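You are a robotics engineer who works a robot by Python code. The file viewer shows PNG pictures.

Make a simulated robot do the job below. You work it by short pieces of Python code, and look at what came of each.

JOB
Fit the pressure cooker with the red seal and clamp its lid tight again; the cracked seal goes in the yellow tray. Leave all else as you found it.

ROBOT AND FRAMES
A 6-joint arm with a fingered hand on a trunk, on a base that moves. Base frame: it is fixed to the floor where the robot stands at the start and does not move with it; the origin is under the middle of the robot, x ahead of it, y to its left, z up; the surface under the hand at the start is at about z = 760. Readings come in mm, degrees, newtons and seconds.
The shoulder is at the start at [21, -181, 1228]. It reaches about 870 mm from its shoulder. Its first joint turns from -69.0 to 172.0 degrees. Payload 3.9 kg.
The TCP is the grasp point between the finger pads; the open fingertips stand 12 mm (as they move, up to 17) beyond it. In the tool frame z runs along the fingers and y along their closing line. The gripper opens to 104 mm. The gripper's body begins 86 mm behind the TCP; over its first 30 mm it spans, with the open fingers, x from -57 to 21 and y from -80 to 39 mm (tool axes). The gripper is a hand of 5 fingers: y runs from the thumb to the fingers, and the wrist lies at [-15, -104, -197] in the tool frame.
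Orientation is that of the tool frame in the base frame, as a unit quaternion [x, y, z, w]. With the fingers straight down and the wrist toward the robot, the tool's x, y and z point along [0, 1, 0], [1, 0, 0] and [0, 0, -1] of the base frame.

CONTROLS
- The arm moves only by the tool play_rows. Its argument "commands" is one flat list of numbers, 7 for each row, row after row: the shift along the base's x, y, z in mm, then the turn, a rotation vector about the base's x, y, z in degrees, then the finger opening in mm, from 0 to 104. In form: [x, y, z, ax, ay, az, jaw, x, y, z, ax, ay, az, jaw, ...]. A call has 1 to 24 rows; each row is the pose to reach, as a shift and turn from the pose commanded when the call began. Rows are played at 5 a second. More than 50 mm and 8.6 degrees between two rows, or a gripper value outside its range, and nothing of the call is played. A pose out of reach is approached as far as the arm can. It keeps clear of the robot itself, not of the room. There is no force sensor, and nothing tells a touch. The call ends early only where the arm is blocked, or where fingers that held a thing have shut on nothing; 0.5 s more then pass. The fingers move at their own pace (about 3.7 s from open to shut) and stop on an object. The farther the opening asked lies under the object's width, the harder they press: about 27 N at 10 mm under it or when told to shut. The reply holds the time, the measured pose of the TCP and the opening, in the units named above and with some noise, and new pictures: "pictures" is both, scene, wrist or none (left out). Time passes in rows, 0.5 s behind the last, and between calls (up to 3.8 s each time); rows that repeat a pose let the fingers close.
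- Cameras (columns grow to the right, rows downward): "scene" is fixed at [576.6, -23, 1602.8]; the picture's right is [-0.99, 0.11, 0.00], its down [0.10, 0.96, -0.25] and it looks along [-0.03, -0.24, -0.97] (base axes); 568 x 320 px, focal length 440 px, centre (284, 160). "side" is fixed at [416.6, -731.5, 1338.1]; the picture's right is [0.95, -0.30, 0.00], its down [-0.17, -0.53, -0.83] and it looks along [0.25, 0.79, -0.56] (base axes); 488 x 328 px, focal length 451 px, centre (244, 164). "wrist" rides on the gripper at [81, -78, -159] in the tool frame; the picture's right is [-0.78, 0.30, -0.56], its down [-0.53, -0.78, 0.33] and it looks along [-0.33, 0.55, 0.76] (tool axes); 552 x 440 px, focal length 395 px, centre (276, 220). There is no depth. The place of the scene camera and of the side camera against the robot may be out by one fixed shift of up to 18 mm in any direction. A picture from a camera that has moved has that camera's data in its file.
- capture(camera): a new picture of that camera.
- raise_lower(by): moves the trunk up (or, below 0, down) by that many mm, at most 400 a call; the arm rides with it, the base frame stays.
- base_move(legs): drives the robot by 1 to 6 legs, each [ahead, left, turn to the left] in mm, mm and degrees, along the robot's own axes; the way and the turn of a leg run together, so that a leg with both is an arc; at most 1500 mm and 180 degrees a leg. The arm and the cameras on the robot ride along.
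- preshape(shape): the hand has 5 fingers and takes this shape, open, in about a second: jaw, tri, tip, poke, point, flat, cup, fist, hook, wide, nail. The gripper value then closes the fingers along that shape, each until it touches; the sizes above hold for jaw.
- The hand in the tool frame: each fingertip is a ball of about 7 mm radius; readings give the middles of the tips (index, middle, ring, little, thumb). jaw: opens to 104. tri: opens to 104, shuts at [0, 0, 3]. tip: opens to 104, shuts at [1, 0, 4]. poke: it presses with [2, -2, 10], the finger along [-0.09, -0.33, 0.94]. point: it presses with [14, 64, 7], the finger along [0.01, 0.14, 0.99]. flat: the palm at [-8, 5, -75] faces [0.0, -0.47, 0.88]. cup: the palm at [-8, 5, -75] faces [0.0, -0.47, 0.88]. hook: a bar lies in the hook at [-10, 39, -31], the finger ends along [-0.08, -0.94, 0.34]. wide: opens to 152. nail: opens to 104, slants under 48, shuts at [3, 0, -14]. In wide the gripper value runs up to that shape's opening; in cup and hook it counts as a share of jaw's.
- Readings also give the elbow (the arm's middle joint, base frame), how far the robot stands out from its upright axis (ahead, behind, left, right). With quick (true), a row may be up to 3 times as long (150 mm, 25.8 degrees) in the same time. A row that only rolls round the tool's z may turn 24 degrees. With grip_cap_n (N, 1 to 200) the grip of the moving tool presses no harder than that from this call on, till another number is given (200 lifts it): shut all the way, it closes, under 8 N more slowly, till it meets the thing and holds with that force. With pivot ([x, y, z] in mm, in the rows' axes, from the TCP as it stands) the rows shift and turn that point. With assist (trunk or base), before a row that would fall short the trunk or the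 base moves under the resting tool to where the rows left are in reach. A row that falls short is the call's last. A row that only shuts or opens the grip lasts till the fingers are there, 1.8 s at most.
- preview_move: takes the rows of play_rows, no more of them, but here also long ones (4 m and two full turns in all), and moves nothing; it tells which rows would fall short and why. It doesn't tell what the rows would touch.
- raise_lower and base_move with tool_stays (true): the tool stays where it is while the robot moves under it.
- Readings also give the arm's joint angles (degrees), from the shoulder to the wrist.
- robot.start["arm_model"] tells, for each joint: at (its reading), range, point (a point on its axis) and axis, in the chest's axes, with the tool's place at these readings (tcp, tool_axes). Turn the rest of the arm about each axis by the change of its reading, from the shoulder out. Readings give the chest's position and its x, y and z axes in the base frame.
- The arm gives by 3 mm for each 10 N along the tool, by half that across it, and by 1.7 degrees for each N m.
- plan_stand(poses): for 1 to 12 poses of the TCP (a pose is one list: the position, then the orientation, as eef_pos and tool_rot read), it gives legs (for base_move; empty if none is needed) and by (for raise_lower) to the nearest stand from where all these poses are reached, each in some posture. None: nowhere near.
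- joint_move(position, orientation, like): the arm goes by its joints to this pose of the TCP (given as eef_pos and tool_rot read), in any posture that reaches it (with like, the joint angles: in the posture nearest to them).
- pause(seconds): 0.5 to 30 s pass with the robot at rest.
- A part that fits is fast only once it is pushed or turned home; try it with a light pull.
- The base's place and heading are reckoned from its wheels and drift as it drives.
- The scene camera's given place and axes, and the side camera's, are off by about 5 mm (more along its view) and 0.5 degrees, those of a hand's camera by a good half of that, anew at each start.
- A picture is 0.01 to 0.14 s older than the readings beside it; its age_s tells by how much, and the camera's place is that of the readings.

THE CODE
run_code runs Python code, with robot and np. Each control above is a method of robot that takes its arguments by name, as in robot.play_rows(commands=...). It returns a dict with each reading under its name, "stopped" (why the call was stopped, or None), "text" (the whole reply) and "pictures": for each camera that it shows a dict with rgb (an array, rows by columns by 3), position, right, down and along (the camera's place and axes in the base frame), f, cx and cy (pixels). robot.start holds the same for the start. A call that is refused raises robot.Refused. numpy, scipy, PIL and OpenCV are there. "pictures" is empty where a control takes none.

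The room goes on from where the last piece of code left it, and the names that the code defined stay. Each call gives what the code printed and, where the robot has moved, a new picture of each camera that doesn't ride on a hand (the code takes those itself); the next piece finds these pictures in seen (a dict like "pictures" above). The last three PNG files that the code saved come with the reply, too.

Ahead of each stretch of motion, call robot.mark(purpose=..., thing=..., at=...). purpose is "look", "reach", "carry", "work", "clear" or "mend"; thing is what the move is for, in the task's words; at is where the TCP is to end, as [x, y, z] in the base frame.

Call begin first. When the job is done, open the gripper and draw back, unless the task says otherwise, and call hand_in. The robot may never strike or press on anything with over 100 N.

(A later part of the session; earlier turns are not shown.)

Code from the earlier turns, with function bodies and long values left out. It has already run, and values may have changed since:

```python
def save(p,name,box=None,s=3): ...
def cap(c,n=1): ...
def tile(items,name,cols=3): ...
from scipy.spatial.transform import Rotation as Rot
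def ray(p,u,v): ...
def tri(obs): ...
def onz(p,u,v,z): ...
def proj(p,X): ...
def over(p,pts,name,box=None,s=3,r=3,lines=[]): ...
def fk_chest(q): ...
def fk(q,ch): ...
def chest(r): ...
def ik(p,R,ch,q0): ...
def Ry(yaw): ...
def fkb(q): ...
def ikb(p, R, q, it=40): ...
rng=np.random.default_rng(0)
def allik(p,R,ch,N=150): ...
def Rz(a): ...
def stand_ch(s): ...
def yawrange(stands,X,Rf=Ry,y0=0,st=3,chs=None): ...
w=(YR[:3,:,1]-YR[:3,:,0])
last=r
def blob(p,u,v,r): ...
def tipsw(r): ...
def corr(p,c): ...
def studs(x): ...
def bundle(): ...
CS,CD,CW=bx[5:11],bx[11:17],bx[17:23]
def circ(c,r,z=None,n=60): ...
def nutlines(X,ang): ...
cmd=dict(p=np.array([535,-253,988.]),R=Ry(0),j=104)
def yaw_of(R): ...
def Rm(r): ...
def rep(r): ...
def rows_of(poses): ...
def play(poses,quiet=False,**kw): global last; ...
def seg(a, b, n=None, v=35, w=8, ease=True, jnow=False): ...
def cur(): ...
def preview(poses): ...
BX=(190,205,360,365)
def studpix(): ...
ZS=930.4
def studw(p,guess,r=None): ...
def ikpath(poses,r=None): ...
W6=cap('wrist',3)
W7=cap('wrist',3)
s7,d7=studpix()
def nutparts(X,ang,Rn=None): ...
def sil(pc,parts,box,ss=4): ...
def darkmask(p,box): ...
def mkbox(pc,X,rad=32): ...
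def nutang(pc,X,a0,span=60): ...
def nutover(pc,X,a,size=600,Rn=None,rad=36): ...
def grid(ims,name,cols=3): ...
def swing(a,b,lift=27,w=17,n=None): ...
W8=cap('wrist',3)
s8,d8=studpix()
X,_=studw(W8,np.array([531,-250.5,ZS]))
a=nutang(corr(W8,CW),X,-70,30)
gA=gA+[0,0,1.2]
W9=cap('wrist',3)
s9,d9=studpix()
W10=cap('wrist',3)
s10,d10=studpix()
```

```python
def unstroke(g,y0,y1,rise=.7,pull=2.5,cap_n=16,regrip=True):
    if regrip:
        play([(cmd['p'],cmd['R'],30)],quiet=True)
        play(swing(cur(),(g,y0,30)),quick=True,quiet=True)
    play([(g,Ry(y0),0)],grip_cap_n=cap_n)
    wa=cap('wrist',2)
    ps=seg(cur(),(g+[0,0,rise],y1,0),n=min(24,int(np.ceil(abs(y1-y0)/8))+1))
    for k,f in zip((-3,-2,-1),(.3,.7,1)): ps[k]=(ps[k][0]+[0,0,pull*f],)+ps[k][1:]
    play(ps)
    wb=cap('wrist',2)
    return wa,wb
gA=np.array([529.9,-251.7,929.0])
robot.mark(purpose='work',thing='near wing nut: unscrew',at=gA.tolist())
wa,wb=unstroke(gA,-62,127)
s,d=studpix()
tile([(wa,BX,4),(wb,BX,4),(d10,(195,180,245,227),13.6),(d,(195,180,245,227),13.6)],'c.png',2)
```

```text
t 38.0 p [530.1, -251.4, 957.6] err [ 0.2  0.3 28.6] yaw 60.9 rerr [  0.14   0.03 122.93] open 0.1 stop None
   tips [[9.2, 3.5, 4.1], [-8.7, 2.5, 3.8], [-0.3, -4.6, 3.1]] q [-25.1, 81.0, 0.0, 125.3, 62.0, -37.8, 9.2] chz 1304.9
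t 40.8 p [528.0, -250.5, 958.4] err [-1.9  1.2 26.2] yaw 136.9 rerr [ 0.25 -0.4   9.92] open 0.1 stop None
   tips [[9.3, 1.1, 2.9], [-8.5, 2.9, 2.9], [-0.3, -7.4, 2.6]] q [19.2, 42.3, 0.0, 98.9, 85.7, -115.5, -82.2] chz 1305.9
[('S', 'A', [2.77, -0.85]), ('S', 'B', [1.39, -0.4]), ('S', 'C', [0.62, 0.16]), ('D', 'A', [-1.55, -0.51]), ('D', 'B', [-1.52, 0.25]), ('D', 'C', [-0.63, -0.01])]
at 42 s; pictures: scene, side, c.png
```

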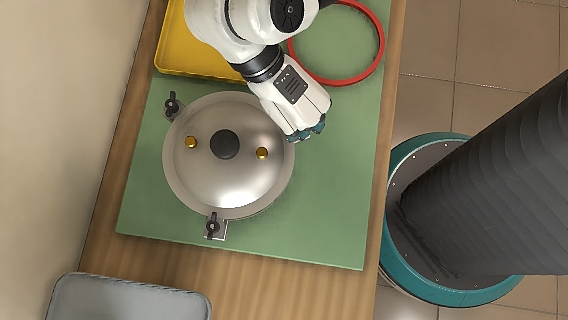

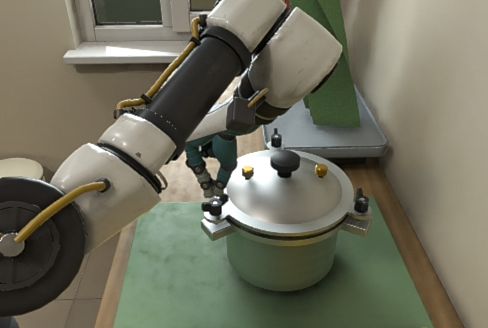

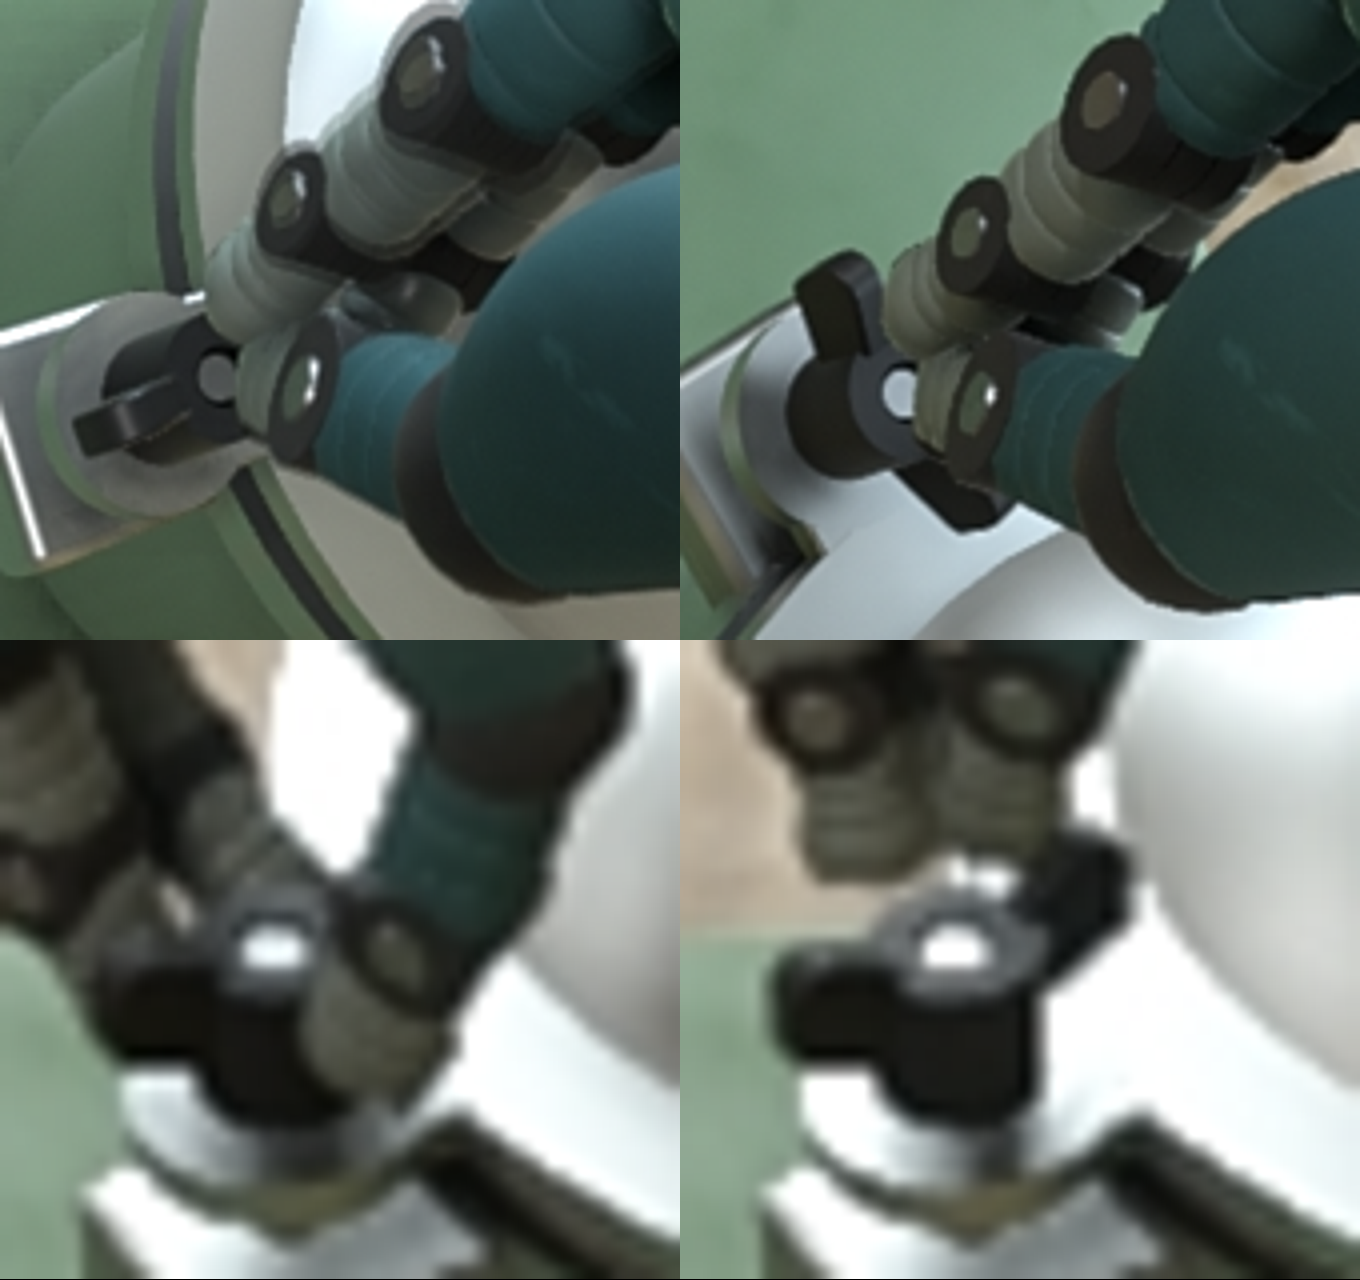

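```python
print(last['text']);print(last.keys())
for off in ([0,0,0],[0,0,10],[0,0,28],[12,0,28],[0,12,28],[10,10,26]):
    print(off);print(ikpath([(gA+off,Ry(y),0) for y in range(125,15,-10)])[4:])
```

```text
time: 40.8
eef_pos: [528.0, -250.5, 958.4]
tool_rot: [-0.398, 0.917, 0.001, 0.004]
opening: 0.1
shape: tri
fingertips: [[9.3, 1.1, 2.9], [-8.5, 2.9, 2.9], [-25.0, -5.5, -58.0], [-37.2, -7.2, -64.3], [-0.3, -7.4, 2.6]]
joint angles: [19.2, 42.3, 0.0, 98.9, 85.7, -115.5, -82.2]
elbow: [329.2, -434.5, 1085.4]
out of reach, approached as far as the arm can: row 11 (row 11: joint 5 at its end (1 is at the shoulder); short by 2.0 mm and 10.0 degrees)
joints allow a turn about the tool's z of: [60.0, 0.0]
trunk travel left (down, up): [-408.0, 50.0]
robot x, y, heading: [23.8, -145.2, 30.2]
stands out: [476.0, 301.0, 284.0, 498.0]
chest position: [1.3, -163.7, 1305.9]
chest axes: [[0.8644, 0.5027, -0.0081], [-0.5027, 0.8644, 0.0034], [0.0087, 0.0011, 1.0]]
dict_keys(['stopped', 'text', 'time', 'eef_pos', 'tool_rot', 'opening', 'shape', 'fingertips', 'joint angles', 'elbow', 'out of reach, approached as far as the arm can', "joints allow a turn about the tool's z of", 'trunk travel left (down, up)', 'robot x, y, heading', 'stands out', 'chest position', 'chest axes', 'pictures'])
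[0, 0, 0]
[[ 85.    -6.42  59.81 113.36  81.7  -64.99 -38.74   0.  ]
 [ 75.   -11.72  62.61 117.15  75.13 -56.75 -25.27   0.  ]
 [ 65.   -16.05  63.51 120.41  65.17 -51.76 -10.04   0.  ]
 [ 55.   -18.44  61.53 122.93  53.44 -51.55   4.77   0.  ]
 [ 45.   -18.57  56.68 124.83  42.31 -55.84  16.61   0.  ]
 [ 35.   -16.97  49.74 126.18  32.41 -62.88  24.88   0.  ]
 [ 25.   -14.39  41.66 126.88  23.1  -70.83  30.36   0.  ]]
[0, 0, 10]
[[ 85.    -6.69  62.11 114.36  83.23 -63.97 -37.62   0.  ]
 [ 75.   -12.41  65.6  118.19  76.69 -55.05 -23.83   0.  ]
 [ 65.   -17.25  67.25 121.49  66.43 -49.39  -7.84   0.  ]
 [ 55.   -19.86  65.59 124.02  54.22 -49.15   7.77   0.  ]
 [ 45.   -19.66  60.36 125.94  43.03 -54.28  19.66   0.  ]
 [ 35.   -17.53  52.7  127.38  33.37 -62.44  27.41   0.  ]
 [ 25.   -14.45  43.86 128.15  24.22 -71.4   32.21   0.  ]]
[0, 0, 28]
[[ 85.    -7.24  66.6  116.    86.26 -61.75 -35.8    0.  ]
 [ 75.   -14.17  72.05 119.92  80.02 -50.79 -21.34   0.  ]
 [ 65.   -21.54  77.3  123.3   68.97 -41.4   -2.5    0.  ]
 [ 55.   -27.4   80.   125.6   53.61 -37.29  19.13   0.  ]
 [ 45.   -23.64  70.19 127.71  43.54 -48.31  27.94   0.  ]
 [ 35.   -19.2   59.4  129.39  35.06 -60.39  33.03   0.  ]
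 [ 25.   -14.73  48.44 130.32  26.44 -71.88  36.01   0.  ]]
[12, 0, 28]
[[ 85.    -3.24  62.7  113.25  84.9  -66.56 -37.37   0.  ]
 [ 75.    -9.21  66.82 117.27  79.17 -57.1  -23.91   0.  ]
 [ 65.   -14.63  69.57 120.81  69.73 -50.32  -7.93   0.  ]
 [ 55.   -17.95  69.15 123.57  57.69 -48.88   8.47   0.  ]
 [ 45.   -17.92  64.34 125.67  46.33 -53.9   21.07   0.  ]
 [ 35.   -15.49  56.44 127.26  36.63 -62.77  28.96   0.  ]
 [ 25.   -12.04  47.17 128.15  27.44 -72.61  33.64   0.  ]]
[0, 12, 28]
[[ 85.    -4.08  61.44 116.28  82.31 -66.71 -34.5    0.  ]
 [ 75.    -9.58  64.85 120.1   75.72 -58.32 -20.98   0.  ]
 [ 65.   -14.14  66.35 123.4   65.85 -53.31  -5.67   0.  ]
 [ 55.   -16.45  64.43 125.98  54.32 -53.73   8.92   0.  ]
 [ 45.   -16.02  58.76 127.95  43.56 -59.46  19.8    0.  ]
 [ 35.   -13.73  50.54 129.34  33.83 -68.08  26.67   0.  ]
 [ 25.   -10.57  41.15 129.97  24.19 -77.2   30.66   0.  ]]
[10, 10, 26]
[[ 85.    -1.61  59.15 113.78  81.82 -69.42 -36.3    0.  ]
 [ 75.    -6.82  62.17 117.69  75.72 -61.39 -23.29   0.  ]
 [ 65.   -11.15  63.44 121.12  66.57 -56.42  -8.7    0.  ]
 [ 55.   -13.62  61.85 123.84  55.58 -56.15   5.57   0.  ]
 [ 45.   -13.75  57.09 125.89  44.78 -60.62  17.     0.  ]
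 [ 35.   -12.04  49.9  127.32  34.82 -68.09  24.83   0.  ]
 [ 25.    -9.31  41.39 127.98  25.11 -76.46  29.75   0.  ]]
at 42 s; pictures: none, as the robot has not moved
```

```python
import re,ast
def pv_tips(rows):
    t=robot.preview_move(commands=[float(x) for x in rows])['text']
    m=re.search(r'base frame\): (\[\[.*\]\])',t)
    return np.array(ast.literal_eval(m.group(1))) if m else None
def resync(n=14,dy=0):
    T=np.array(last['fingertips']);acc=[]
    for k in range(n):
        d=rng.uniform(-2,2,3);t=pv_tips(list(d)+[0,0,dy,cmd['j']])
        if t is not None: acc.append(t-d)
    Wt=np.mean(acc,0)
    Rr=Rot.align_vectors(Wt-Wt.mean(0),T-T.mean(0))[0].as_matrix()
    p=Wt.mean(0)-Rr@T.mean(0)
    return p,Rz(-dy)@Rr
p_,R_=resync(30,-20);print(p_,yaw_of(R_),R_[:,2], Rm(last)[:,2])
def play(poses,quiet=False,check=True,**kw):
    global last
    for i in range(0,len(poses),24):
        ch=poses[i:i+24]
        if check and len(ch)>1:
            t=robot.preview_move(commands=rows_of(ch))['text']
            if not t.startswith('every row is in reach'):
                print(t);raise RuntimeError('preview')
        r=robot.play_rows(commands=rows_of(ch),**kw);last=r
        cmd.update(p=np.array(ch[-1][0],float),R=ch[-1][1],j=ch[-1][2])
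        bad=r['stopped'] or 'out of reach' in r['text'] or np.linalg.norm(np.array(r['eef_pos'])-cmd['p'])>9 or Rot.from_matrix(Rm(r)@cmd['R'].T).magnitude()>.1
        if not quiet or bad: rep(r)
        if bad:
            print(r['text']);raise RuntimeError('stopped')
    return r
def swing(a,b,lift=26,w=16,n=None,bulge=(0,0,0)):
    pa,pb=np.array(a[0],float),np.array(b[0],float)
    n=n or int(np.ceil(max(abs(b[1]-a[1])/w,np.linalg.norm(pb-pa)/30)))+5
    st=np.ones(n);st[:3]=[.1,.4,.8];st[-4:]=[.8,.45,.15,0.02];s=np.cumsum(st)/st.sum()
    h=np.ones(n);h[:2]=[.4,.85];h[-3:]=[.8,.35,0]
    top=pb[2]+lift;out=[]
    for i,(k,hh) in enumerate(zip(s,h)):
        p=pa+(pb-pa)*k+np.array(bulge)*np.sin(np.pi*k)
        z0=pa[2] if i<n/2 else pb[2];p[2]=z0+(top-z0)*hh
        out.append((p,Ry(a[1]+(b[1]-a[1])*k),b[2]))
    return out
X,_=studw(wb,np.array([531,-250.5,ZS]));print(X,nutang(corr(wb,CW),np.array([530.3,-250.7,ZS+1]),110,30),nutang(corr(d,CD),np.array([530.3,-250.7,ZS+1]),110,30))
```

```text
[ 527.35 -251.45  957.83] 137.56942685667343 [ 0.    0.02 -1.  ] [ 0.01  0.01 -1.  ]
[ 529.52 -252.98  930.4 ] 114.0 118.0
at 46 s; pictures: scene, side
```

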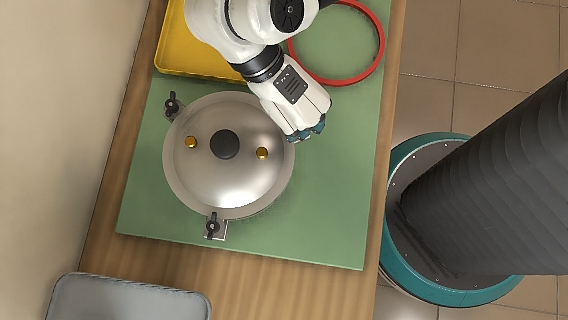

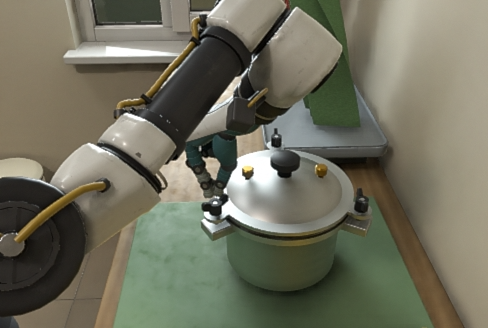

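```python
cmd.update(p=np.array([527.8,-250.8,958.2]),R=Rm(last),j=0)
gA=np.array([530.2,-250.8,929.6])
robot.mark(purpose='mend',thing='near wing nut: regrip',at=gA.tolist())
play(swing(cur(),(gA,-62,30),bulge=(11,11,0)),quick=True,grip_cap_n=16)
w=cap('wrist',2);X,_=studw(w,np.array([531,-250.5,ZS]));a=nutang(corr(w,CW),X+[0,0,1],-65,30);print(X,a)
nutover(corr(w,CW),X+[0,0,1],a).save('c.png')
```

```text
would fall short: row 15, 16, 17, 18 (row 15: joint 5 at its end (1 is at the shoulder); short by 0.0 mm and 170.0 degrees; another posture of the arm reaches the last pose; with assist the robot looks for a place from which the rows are in reach)
fingertips at the last pose, as now bent (base frame): [[538.0, -248.0, 926.0], [524.0, -258.0, 927.0], [505.0, -258.0, 988.0], [494.0, -262.0, 994.0], [527.0, -245.0, 927.0]]
Traceback (most recent call last):
  File "code25", line 5, in <module>
    play(swing(cur(),(gA,-62,30),bulge=(11,11,0)),quick=True,grip_cap_n=16)
    ~~~~^^^^^^^^^^^^^^^^^^^^^^^^^^^^^^^^^^^^^^^^^^^^^^^^^^^^^^^^^^^^^^^^^^^
  File "code24", line 24, in play
    print(t);raise RuntimeError('preview')
             ^^^^^^^^^^^^^^^^^^^^^^^^^^^^^
RuntimeError: preview
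at 47 s; pictures: scene, side
```

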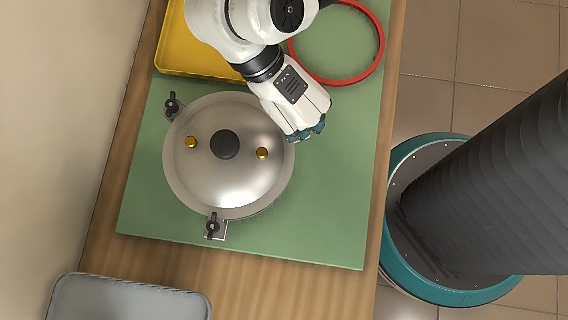

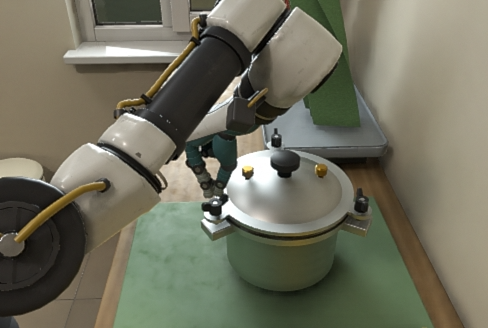

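```python
def rows_of(poses):
    out=[];prev=np.zeros(3)
    for p,R,j in poses:
        v=np.degrees(Rot.from_matrix(R@cmd['R'].T).as_rotvec());n=np.linalg.norm(v)
        if n>90:
            v2=v-360*v/n
            if np.linalg.norm(v2-prev)<np.linalg.norm(v-prev): v=v2
        prev=v
        out+=list(np.array(p)-cmd['p'])+list(v)+[j]
    return [float(x) for x in out]
ps=swing(cur(),(gA,-60,30),bulge=(11,11,0));print(ikpath(ps)[-6:])
play(ps,quick=True,grip_cap_n=16)
w=cap('wrist',2);X,_=studw(w,np.array([531,-250.5,ZS]));a=nutang(corr(w,CW),X+[0,0,1],-65,30);print(X,a)
nutover(corr(w,CW),X+[0,0,1],a).save('c.png')
```

```text
[[ -25.27    4.82    8.5   119.51  -22.06 -101.14   47.69    0.  ]
 [ -39.62    8.24    4.85  114.82  -30.86 -105.91   56.62    0.  ]
 [ -51.1    11.      3.3   110.78  -35.75 -110.42   64.75    0.  ]
 [ -57.56   12.08    2.81  107.99  -37.46 -112.51   70.23    0.  ]
 [ -59.71   11.58    2.59  106.15  -37.55 -111.86   73.29    0.  ]
 [ -60.     10.9     2.49  105.17  -37.31 -110.71   74.58    0.  ]]
t 52.7 p [530.5, -251.8, 928.2] err [ 0.3 -1.  -1.4] yaw -60.5 rerr [ 0.03 -0.11 -0.45] open 31.3 stop None
   tips [[7.5, 22.5, 4.3], [-7.7, 22.0, 4.3], [-0.4, -24.3, 3.0]] q [11.0, 2.1, 0.0, 105.2, -38.1, -110.9, 74.7] chz 1305.6
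[ 531.79 -251.24  930.4 ] -65.0
at 53 s; pictures: scene, side, c.png
```

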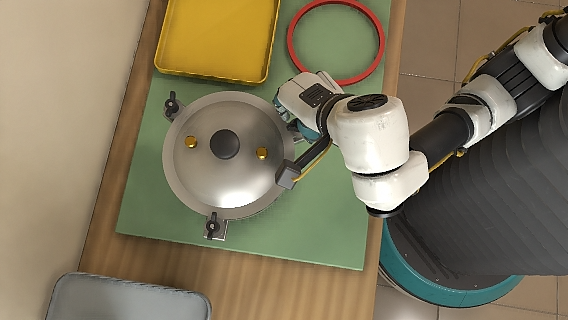

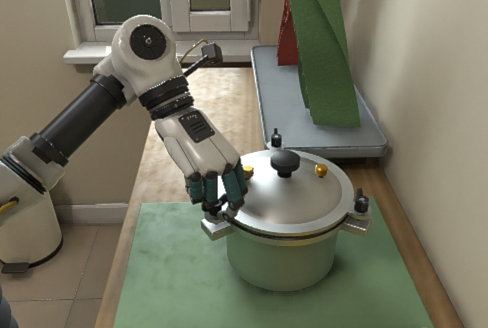

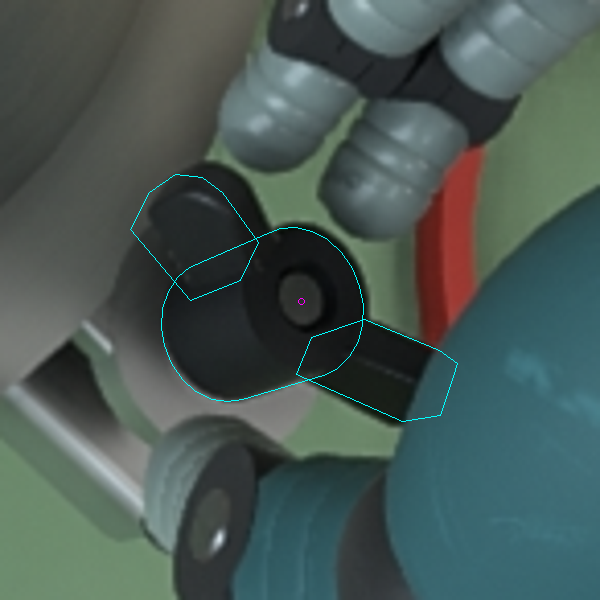

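```python
cmd['p']+=[0,-.4,-.6];gA=np.array([530.4,-251,929.0])
def unstroke(g,y0,y1,rise=.7,pull=2.8,cap_n=16,regrip=True,bulge=(0,0,0),check=False):
    if regrip:
        play([(cmd['p'],cmd['R'],30)],quiet=True)
        play(swing(cur(),(g,y0,30),bulge=bulge),quick=True,check=check)
    play([(cmd['p'],cmd['R'],0)],grip_cap_n=cap_n)
    wa=cap('wrist',1)
    ps=seg(cur(),(g+[0,0,rise],y1,0),n=min(24,int(np.ceil(abs(y1-y0)/8))+1))
    for k,f in zip((-3,-2,-1),(.3,.7,1)): ps[k]=(ps[k][0]+[0,0,pull*f],)+ps[k][1:]
    play(ps,check=check)
    wb=cap('wrist',2)
    return wa,wb
robot.mark(purpose='work',thing='near wing nut: unscrew',at=gA.tolist())
wa,wb=unstroke(gA,-60,128,regrip=False)
s,d=studpix()
tile([(wa,BX,4),(wb,BX,4),(d10,(195,180,245,227),13.6),(d,(195,180,245,227),13.6)],'c.png',2)
```

```text
t 54.5 p [530.3, -252.3, 928.0] err [ 0.1 -1.1 -1. ] yaw -60.3 rerr [ 0.    0.   -0.34] open 9.5 stop None
   tips [[8.1, 8.9, 3.5], [-8.8, 10.1, 4.2], [-0.5, -13.9, 1.6]] q [11.0, 2.1, 0.0, 105.2, -38.1, -110.9, 74.6] chz 1305.5
t 59.8 p [529.3, -251.8, 929.0] err [-1.1 -0.8 -3.5] yaw 127.8 rerr [ 0.33  0.11 -0.19] open 8.8 stop None
   tips [[9.0, 9.4, 4.2], [-9.6, 9.4, 4.6], [-0.5, -13.9, 1.6]] q [15.0, 43.2, 0.0, 98.3, 84.1, -107.1, -78.5] chz 1306.2
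[('S', 'A', [-1.55, -2.21]), ('S', 'B', [1.28, -0.23]), ('S', 'C', [0.8, 0.18]), ('D', 'A', [-1.54, -0.34]), ('D', 'B', [-1.55, 0.25]), ('D', 'C', [1.03, 0.14])]
at 60 s; pictures: scene, side, c.png
```

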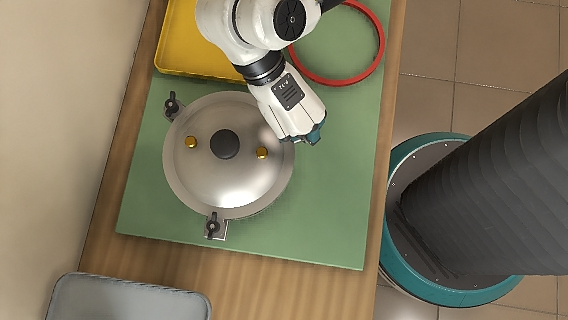

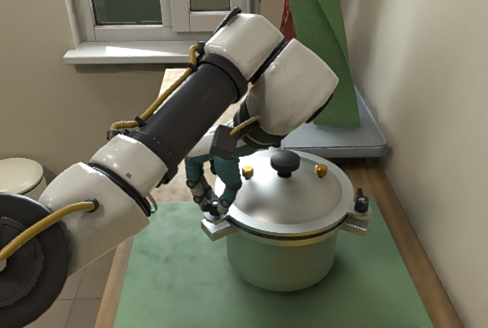

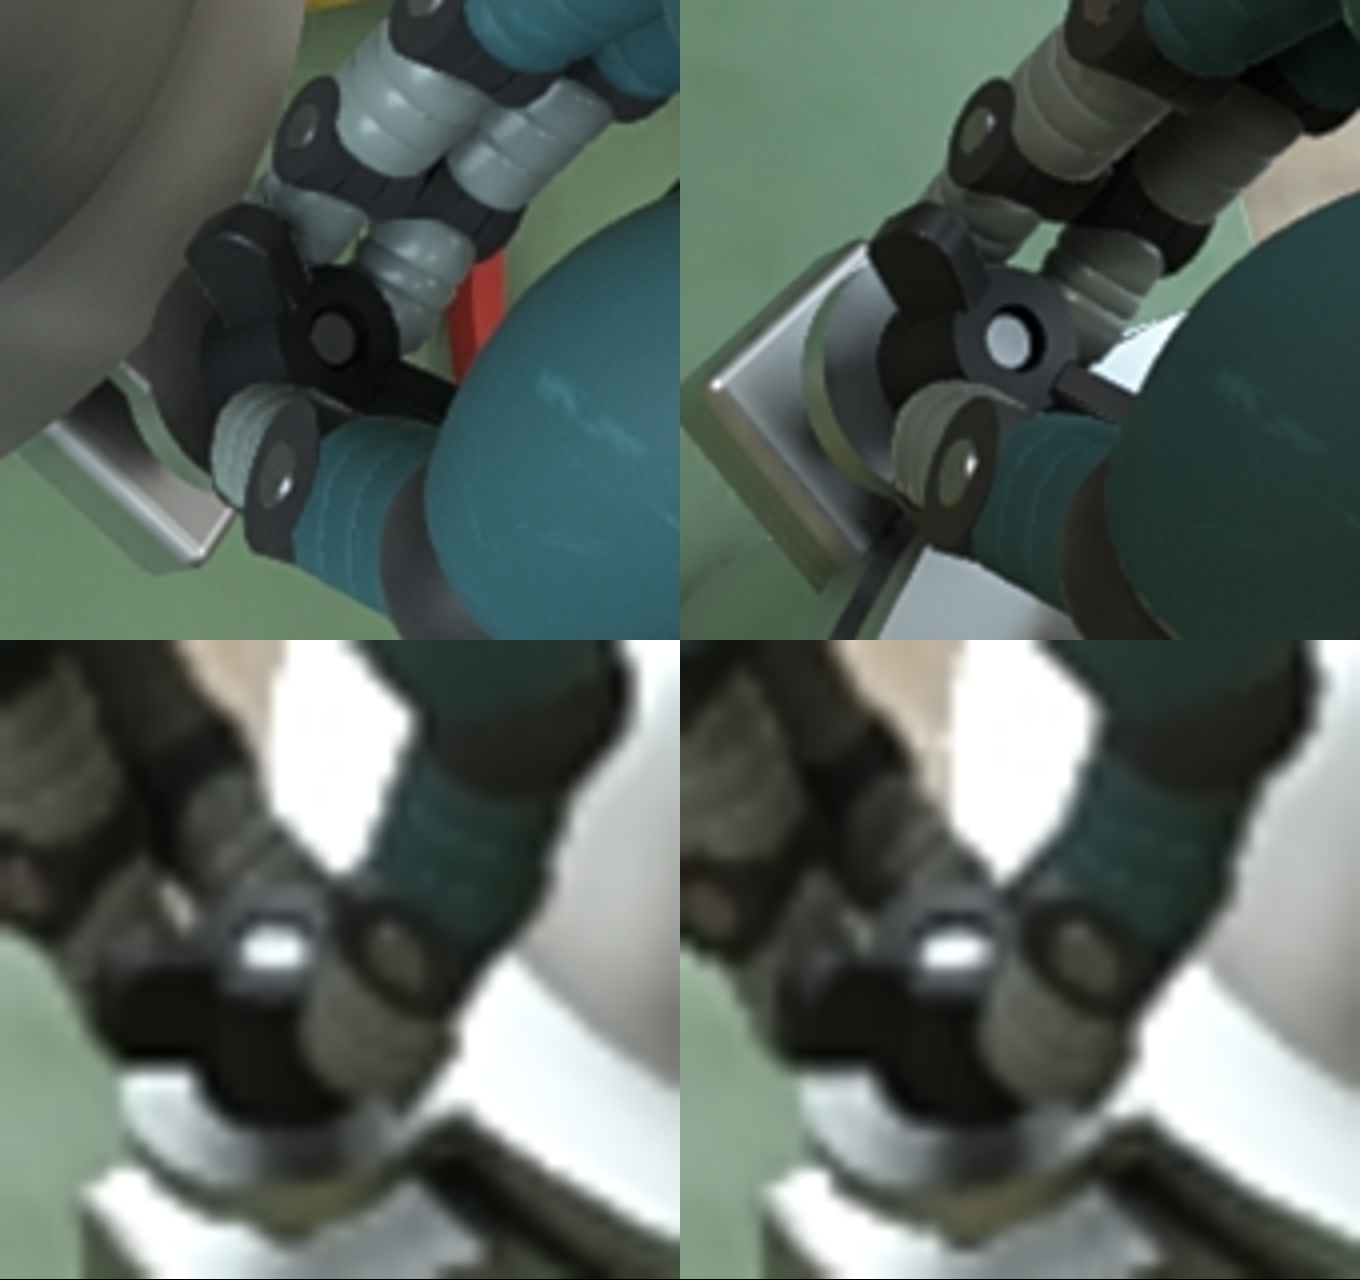

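```python
cmd['p']+=[0,-.3,-.4];gA=np.array([530.4,-251.6,929.3])
wp=wb;dp=d
wa,wb=unstroke(gA,-58,127,bulge=(11,11,0))
s,d=studpix()
tile([(wp,BX,4),(wb,BX,4),(dp,(195,180,245,227),13.6),(d,(195,180,245,227),13.6)],'c.png',2)
```

```text
t 65.2 p [528.9, -250.8, 929.2] err [-1.5  0.8 -0.1] yaw -58.3 rerr [ 0.03 -0.11 -0.31] open 30.2 stop None
   tips [[7.6, 22.8, 4.0], [-8.5, 21.9, 4.3], [0.1, -22.6, 2.9]] q [10.3, 2.2, 0.0, 106.4, -37.5, -110.2, 72.8] chz 1306.0
t 66.7 p [529.7, -250.8, 929.0] err [-0.7  0.8 -0.3] yaw -58.1 rerr [ 0.03 -0.11 -0.06] open 9.3 stop None
   tips [[10.0, 9.8, 3.7], [-9.0, 10.5, 4.6], [-1.4, -13.9, 2.5]] q [10.3, 2.3, 0.0, 106.4, -37.5, -110.0, 72.8] chz 1306.1
t 72.0 p [530.0, -250.6, 931.2] err [-0.4  1.  -1.6] yaw 126.7 rerr [ 0.4   0.25 -0.28] open 7.3 stop None
   tips [[9.6, 9.7, 5.5], [-7.5, 10.1, 4.5], [-0.1, -12.9, 2.9]] q [14.8, 43.6, 0.0, 98.4, 84.5, -106.2, -77.6] chz 1304.9
[('S', 'A', [-2.31, -2.27]), ('S', 'B', [1.18, -0.4]), ('S', 'C', [0.88, 0.09]), ('D', 'A', [0.18, -0.14]), ('D', 'B', [-1.55, 0.24]), ('D', 'C', [0.03, -2.66])]
at 72 s; pictures: scene, side, c.png
```

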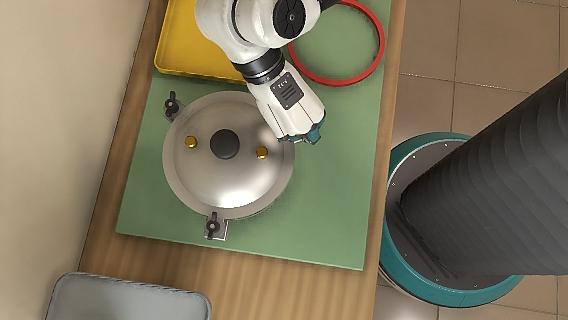

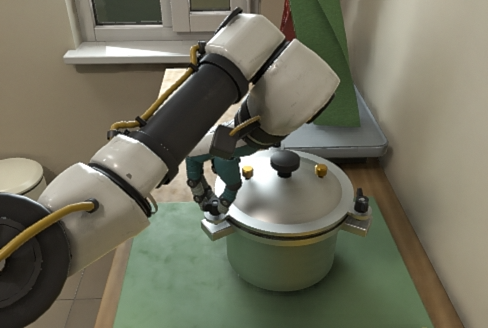

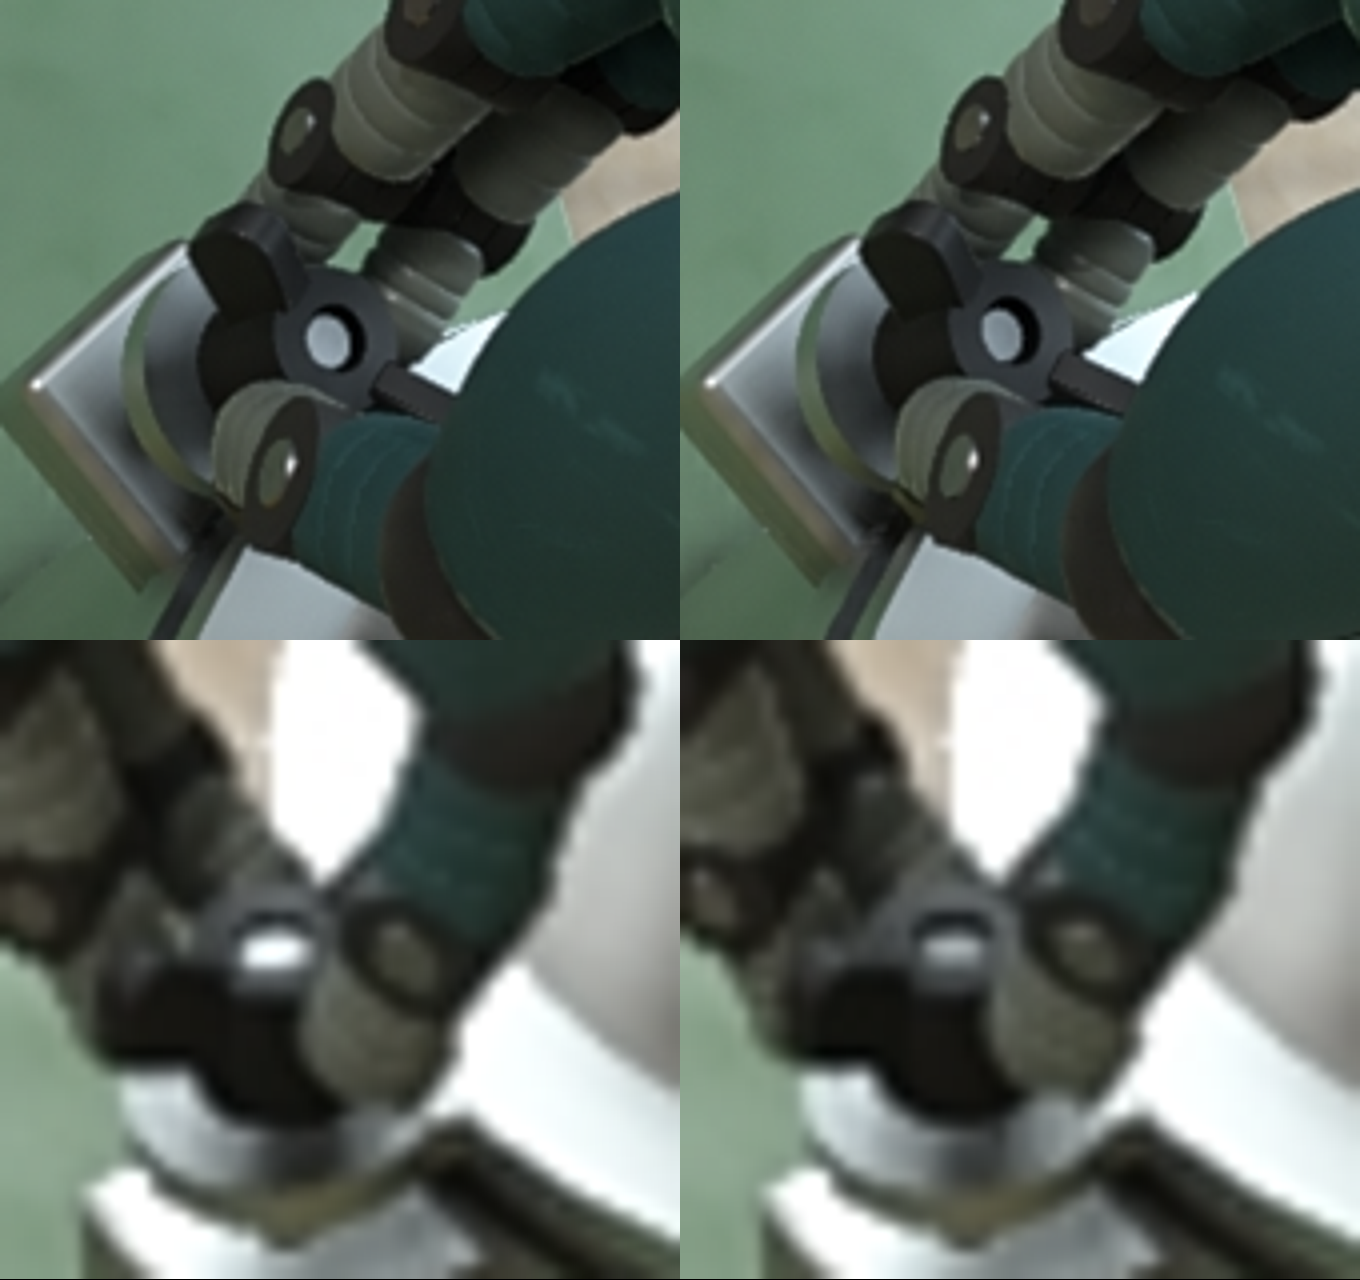

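```python
gA=np.array([530.6,-251.7,930.0])
wp=wb;dp=d
wa,wb=unstroke(gA,-57,127,pull=3.5,bulge=(11,11,0))
s,d=studpix()
B2=(235,255,305,320)
tile([(wp,B2,7),(wa,B2,7),(wb,B2,7),(dp,(195,180,245,227),9.8),(d,(195,180,245,227),9.8)],'c.png',3)
```

```text
t 77.5 p [530.2, -251.6, 930.5] err [-0.4  0.1  0.5] yaw -57.2 rerr [-0.19 -0.18 -0.23] open 30.5 stop None
   tips [[9.3, 23.4, 3.7], [-8.0, 23.5, 4.7], [-0.3, -23.2, 3.0]] q [10.1, 2.1, 0.0, 106.7, -37.7, -109.5, 71.8] chz 1304.1
t 79.3 p [529.6, -249.8, 929.6] err [-1.   1.9 -0.4] yaw -57.0 rerr [-0.19 -0.17 -0.01] open 9.1 stop None
   tips [[9.9, 11.7, 4.0], [-8.0, 11.5, 3.4], [0.0, -13.1, 3.2]] q [10.0, 2.1, 0.0, 106.7, -37.7, -109.5, 71.8] chz 1304.0
t 84.5 p [531.0, -252.0, 930.3] err [ 0.4 -0.3 -3.9] yaw 126.8 rerr [ 0.11  0.4  -0.17] open 8.7 stop None
   tips [[8.6, 11.2, 3.3], [-9.4, 10.6, 3.9], [-1.2, -13.3, 2.5]] q [15.0, 43.5, 0.0, 98.3, 84.3, -106.6, -77.6] chz 1305.3
[('S', 'A', [-2.62, -2.18]), ('S', 'B', [1.24, -0.4]), ('S', 'C', [0.85, 0.18]), ('D', 'A', [1.69, 0.71]), ('D', 'B', [-1.56, 0.24]), ('D', 'C', [0.07, -2.82])]
at 85 s; pictures: scene, side, c.png
```

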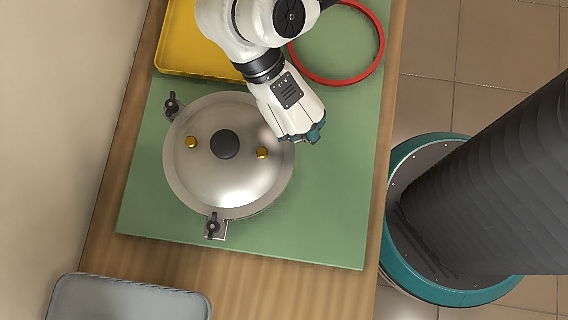

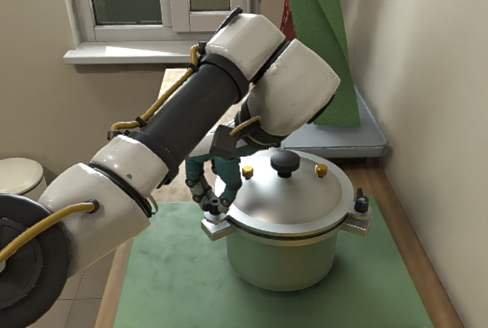

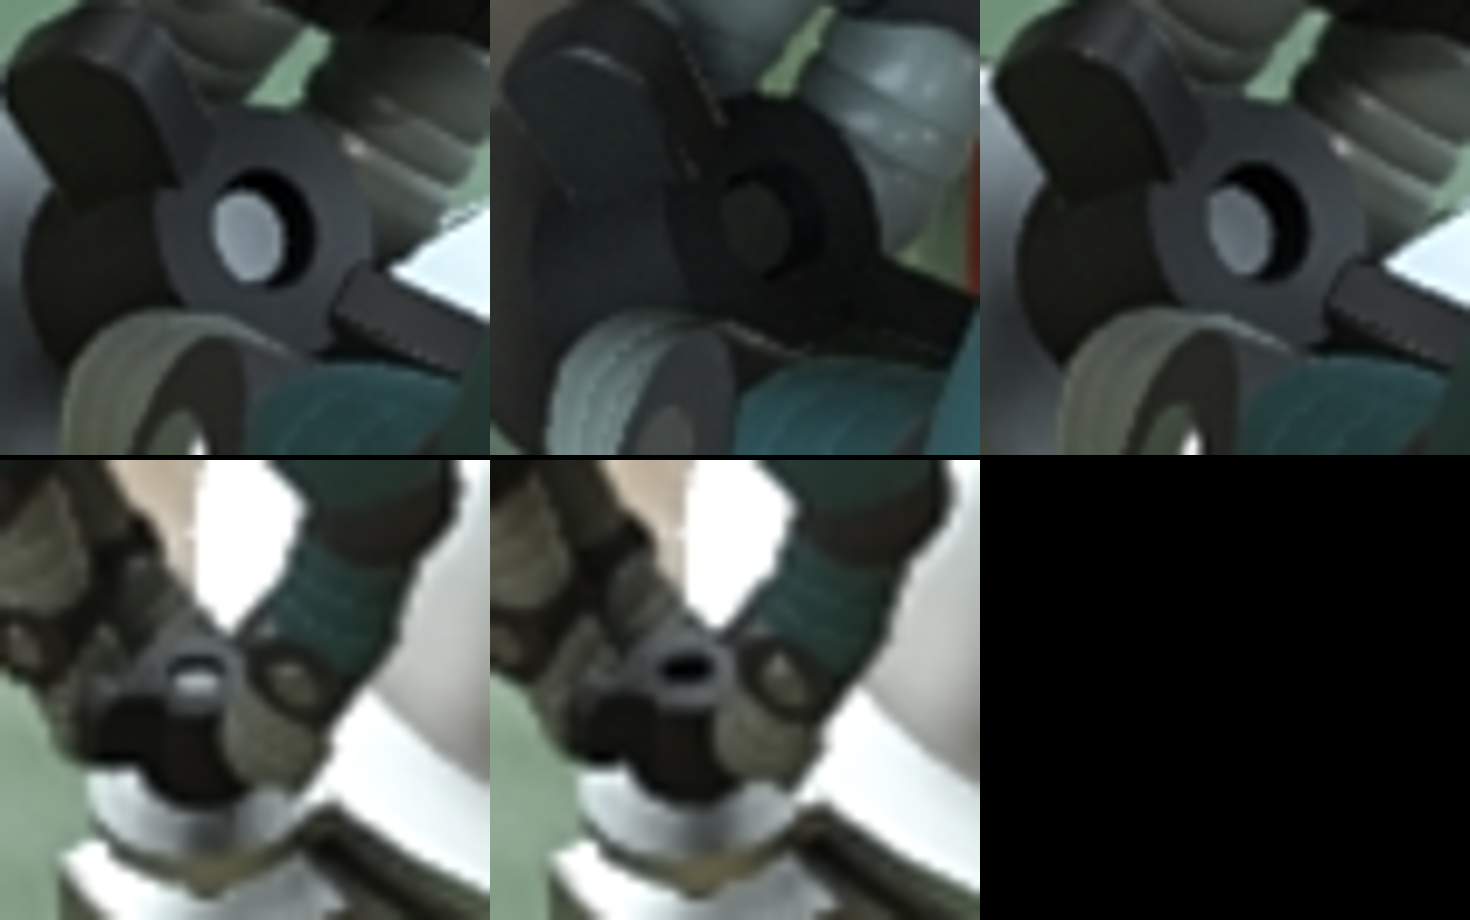

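```python
XA=np.array([530.4,-251.5,ZS])
robot.mark(purpose='work',thing='near wing nut: spin it up with a finger',at=(XA+[0,0,6]).tolist())
play([(cmd['p'],cmd['R'],30)],quiet=True)
w=cap('wrist',2);aA=nutang(corr(w,CW),XA+[0,0,3],120,30);print(aA)
up=XA+Rz(aA-180)@[20,0,0]+[0,0,36]
ps=swing(cur(),(up,-15,30),lift=0,bulge=(10,22,0));print(ikpath(ps))
if ikpath(ps)[:,-1].max()<.1 and ikpath(ps)[:,2].max()<70:
    play(ps,quick=True,check=False)
    last=robot.preshape(shape='poke');print(last['text'])
    w2=cap('wrist',2);s,d=studpix()
    grid([nutover(corr(w,CW),XA+[0,0,3],aA),nutover(corr(w2,CW),XA+[0,0,3],aA),over(corr(d,CD),tipsw(last),None,(150,100,280,240),4.5)],'b.png')
    over(corr(w2,CW),tipsw(last),'c.png',s=2)
```

```text
120.0
[[ 125.54   15.34   45.25   99.3    86.17 -105.87  -75.49    0.  ]
 [ 119.7    13.95   48.56  102.19   88.62 -101.    -69.01    0.  ]
 [ 108.01    9.65   52.89  106.24   89.01  -90.43  -58.56    0.  ]
 [  93.4     3.34   57.53  111.39   86.04  -77.22  -44.44    0.  ]
 [  78.79   -3.2    61.39  116.71   78.79  -65.65  -27.32    0.  ]
 [  64.18   -8.83   62.89  121.47   66.32  -58.8    -7.19    0.  ]
 [  49.57  -11.72   60.06  125.05   51.06  -59.85   12.25    0.  ]
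 [  34.96  -11.23   52.75  127.49   36.89  -67.96   26.37    0.  ]
 [  20.35   -8.6    42.86  128.7    23.92  -78.89   35.      0.  ]
 [   5.74   -5.13   32.76  128.38   11.07  -88.99   40.52    0.  ]
 [  -5.94   -2.28   25.82  127.      1.04  -95.42   44.46    0.  ]
 [ -12.52   -0.7    22.57  125.85   -4.27  -98.46   46.9     0.  ]
 [ -14.71   -0.18   21.6   125.41   -5.96  -99.41   47.77    0.  ]
 [ -15.     -0.11   21.48  125.35   -6.18  -99.54   47.89    0.  ]]
t 89.1 p [540.2, -270.6, 967.2] err [-0.2  -1.78  0.8 ] yaw -15.1 rerr [-0.16  0.02 -0.11] open 30.7 stop None
   tips [[9.1, 22.1, 3.9], [-7.8, 22.7, 3.7], [-0.6, -23.1, 2.7]] q [0.1, 21.1, 0.0, 125.7, -6.8, -100.2, 47.5] chz 1305.2
time: 90.7
eef_pos: [539.9, -270.5, 967.1]
tool_rot: [0.795, 0.607, 0.0, 0.0]
opening: 0.1
shape: poke
fingertips: [[2.6, 4.9, 3.8], [-9.3, -3.2, -44.0], [-24.9, -8.0, -49.8], [-37.8, -8.6, -54.8], [12.5, 1.3, -37.0]]
joint angles: [0.0, 21.1, 0.0, 125.8, -6.8, -100.1, 47.6]
elbow: [206.2, -387.4, 997.0]
trunk travel left (down, up): [-408.0, 50.0]
robot x, y, heading: [23.8, -145.2, 30.2]
stands out: [426.0, 301.0, 284.0, 428.0]
chest position: [1.2, -163.3, 1305.2]
chest axes: [[0.8644, 0.5027, -0.0073], [-0.5027, 0.8644, 0.0028], [0.0077, 0.0013, 1.0]]
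[('S', 'A', [1.0, 0.68]), ('S', 'B', [1.24, -0.25]), ('S', 'C', [0.99, 0.19]), ('D', 'A', [0.44, 0.33]), ('D', 'B', [-1.6, 0.26]), ('D', 'C', [-0.79, 0.16])]
at 91 s; pictures: scene, side, b.png, c.png
```

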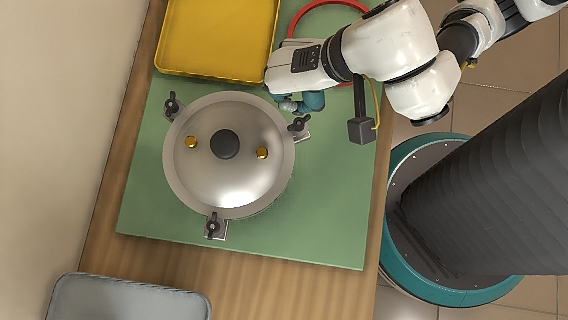

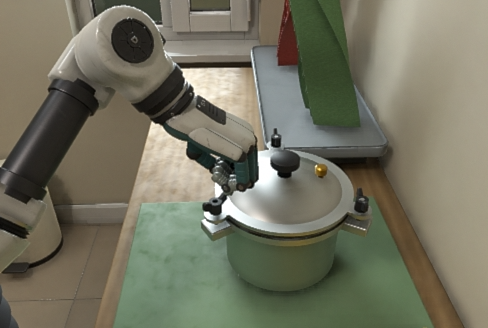

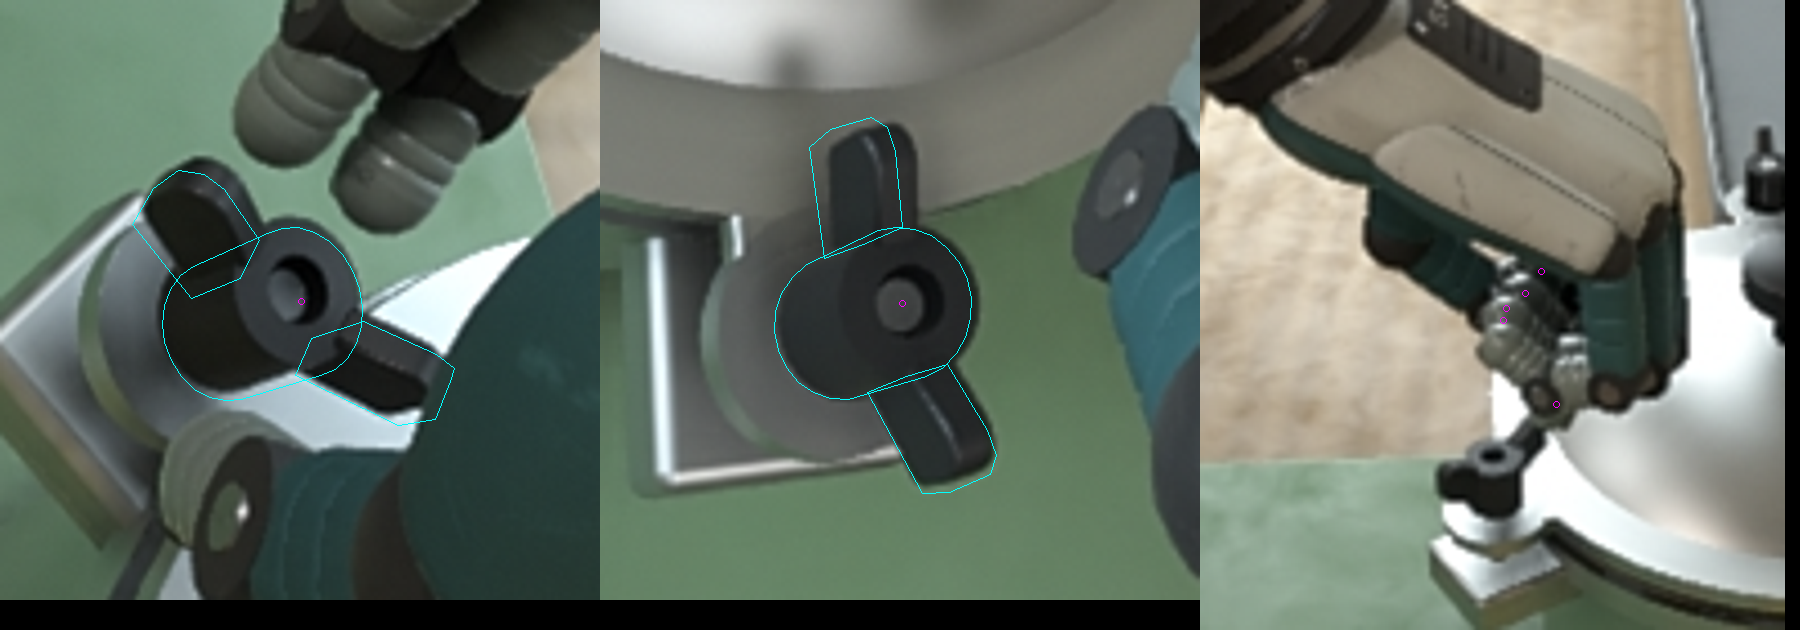

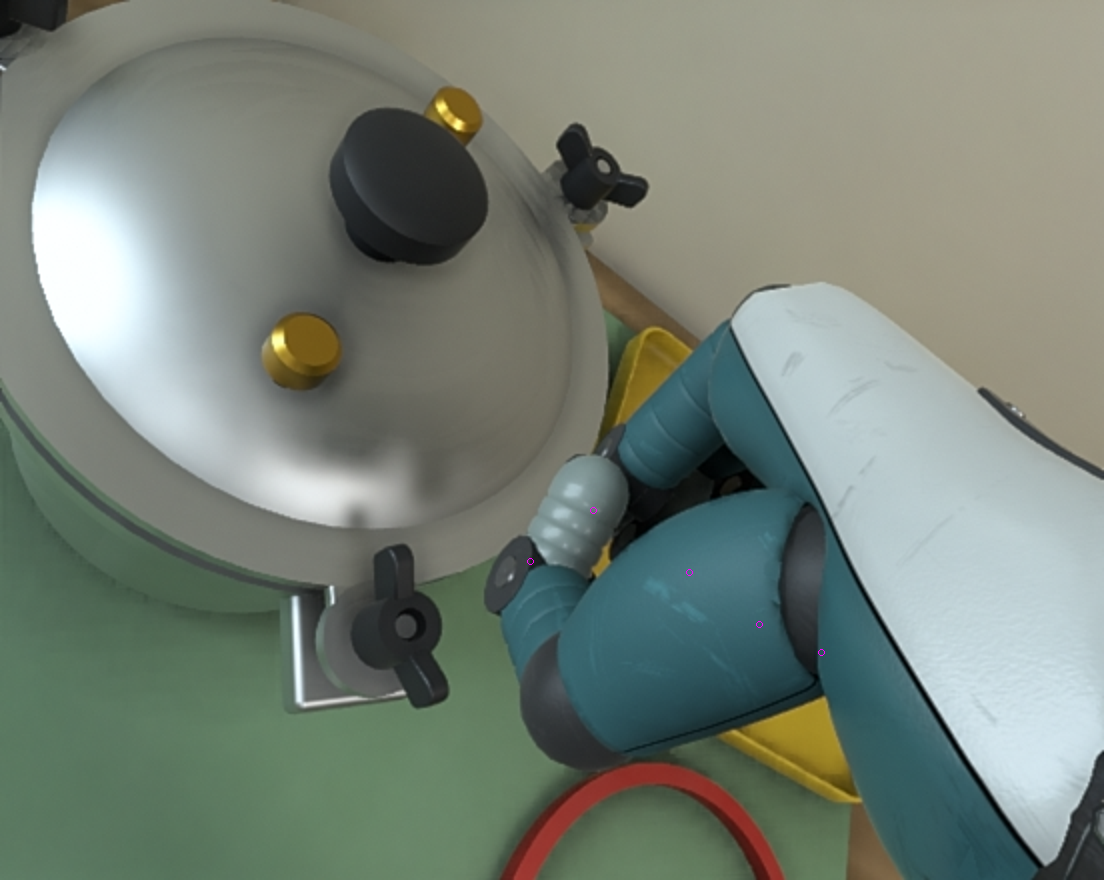

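```python
cmd['p']+=[-.3,-.3,0];XA=np.array([530.3,-251.3,ZS])
def tipat(X,a,r,z,yaw,tip): return np.array([X[0]+r*np.cos(np.radians(a)),X[1]+r*np.sin(np.radians(a)),z])-Ry(yaw)@tip
play(seg(cur()[:2]+(0,),(tipat(XA,-60,22,932.5,-15,[2.6,2.5,3.6]),-15,0),n=4),check=False)
TIP=np.array(last['fingertips'][0]);print(last['fingertips'])
def circle(X,a0,a1,z0,yaw,r=19.7,step=20,pitch=1.25):
    n=int(np.ceil(abs(a1-a0)/step))
    return [(tipat(X,a,r,z0+(a-a0)/360*pitch,yaw,TIP),Ry(yaw),0) for a in np.linspace(a0,a1,n+1)[1:]]
w1=cap('wrist',1);d1=cap('side',2)
play(circle(XA,-60,360,932.5,-15),check=False)
w2=cap('wrist',2);s,d=studpix()
grid([over(corr(w,CW),[XA],None,(170,190,350,370),3.5) for w in (w1,w2)]+[over(corr(q,CD),[XA],None,(175,155,260,240),7.4) for q in (d1,d)],'c.png',2)
```

```text
t 92.1 p [537.6, -270.9, 937.8] err [-0.61  1.32  1.7 ] yaw -15.3 rerr [ 0.    0.   -0.27] open 0.1 stop None
   tips [[2.8, 0.5, 3.1], [-7.8, -3.6, -46.9], [5.7, -3.3, -40.9]] q [-3.1, 19.6, 0.0, 123.0, -8.5, -94.5, 48.4] chz 1305.2
[[2.8, 0.5, 3.1], [-7.8, -3.6, -46.9], [-25.2, -6.9, -55.9], [-36.4, -8.3, -62.6], [5.7, -3.3, -40.9]]
t 96.8 p [548.6, -253.9, 937.4] err [-0.19 -0.02  0.34] yaw -15.1 rerr [ 0.    0.   -0.11] open 0.1 stop None
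   tips [[2.4, 3.5, 4.4], [-7.8, -3.6, -46.9], [5.7, -3.3, -40.9]] q [1.1, 15.3, 0.0, 119.9, -11.8, -94.7, 44.9] chz 1305.2
[('S', 'A', [-0.73, -2.8]), ('S', 'B', [1.24, -0.25]), ('S', 'C', [0.95, 0.22]), ('D', 'A', [0.11, -0.11]), ('D', 'B', [-1.6, 0.25]), ('D', 'C', [-0.77, 0.18])]
at 97 s; pictures: scene, side, c.png
```

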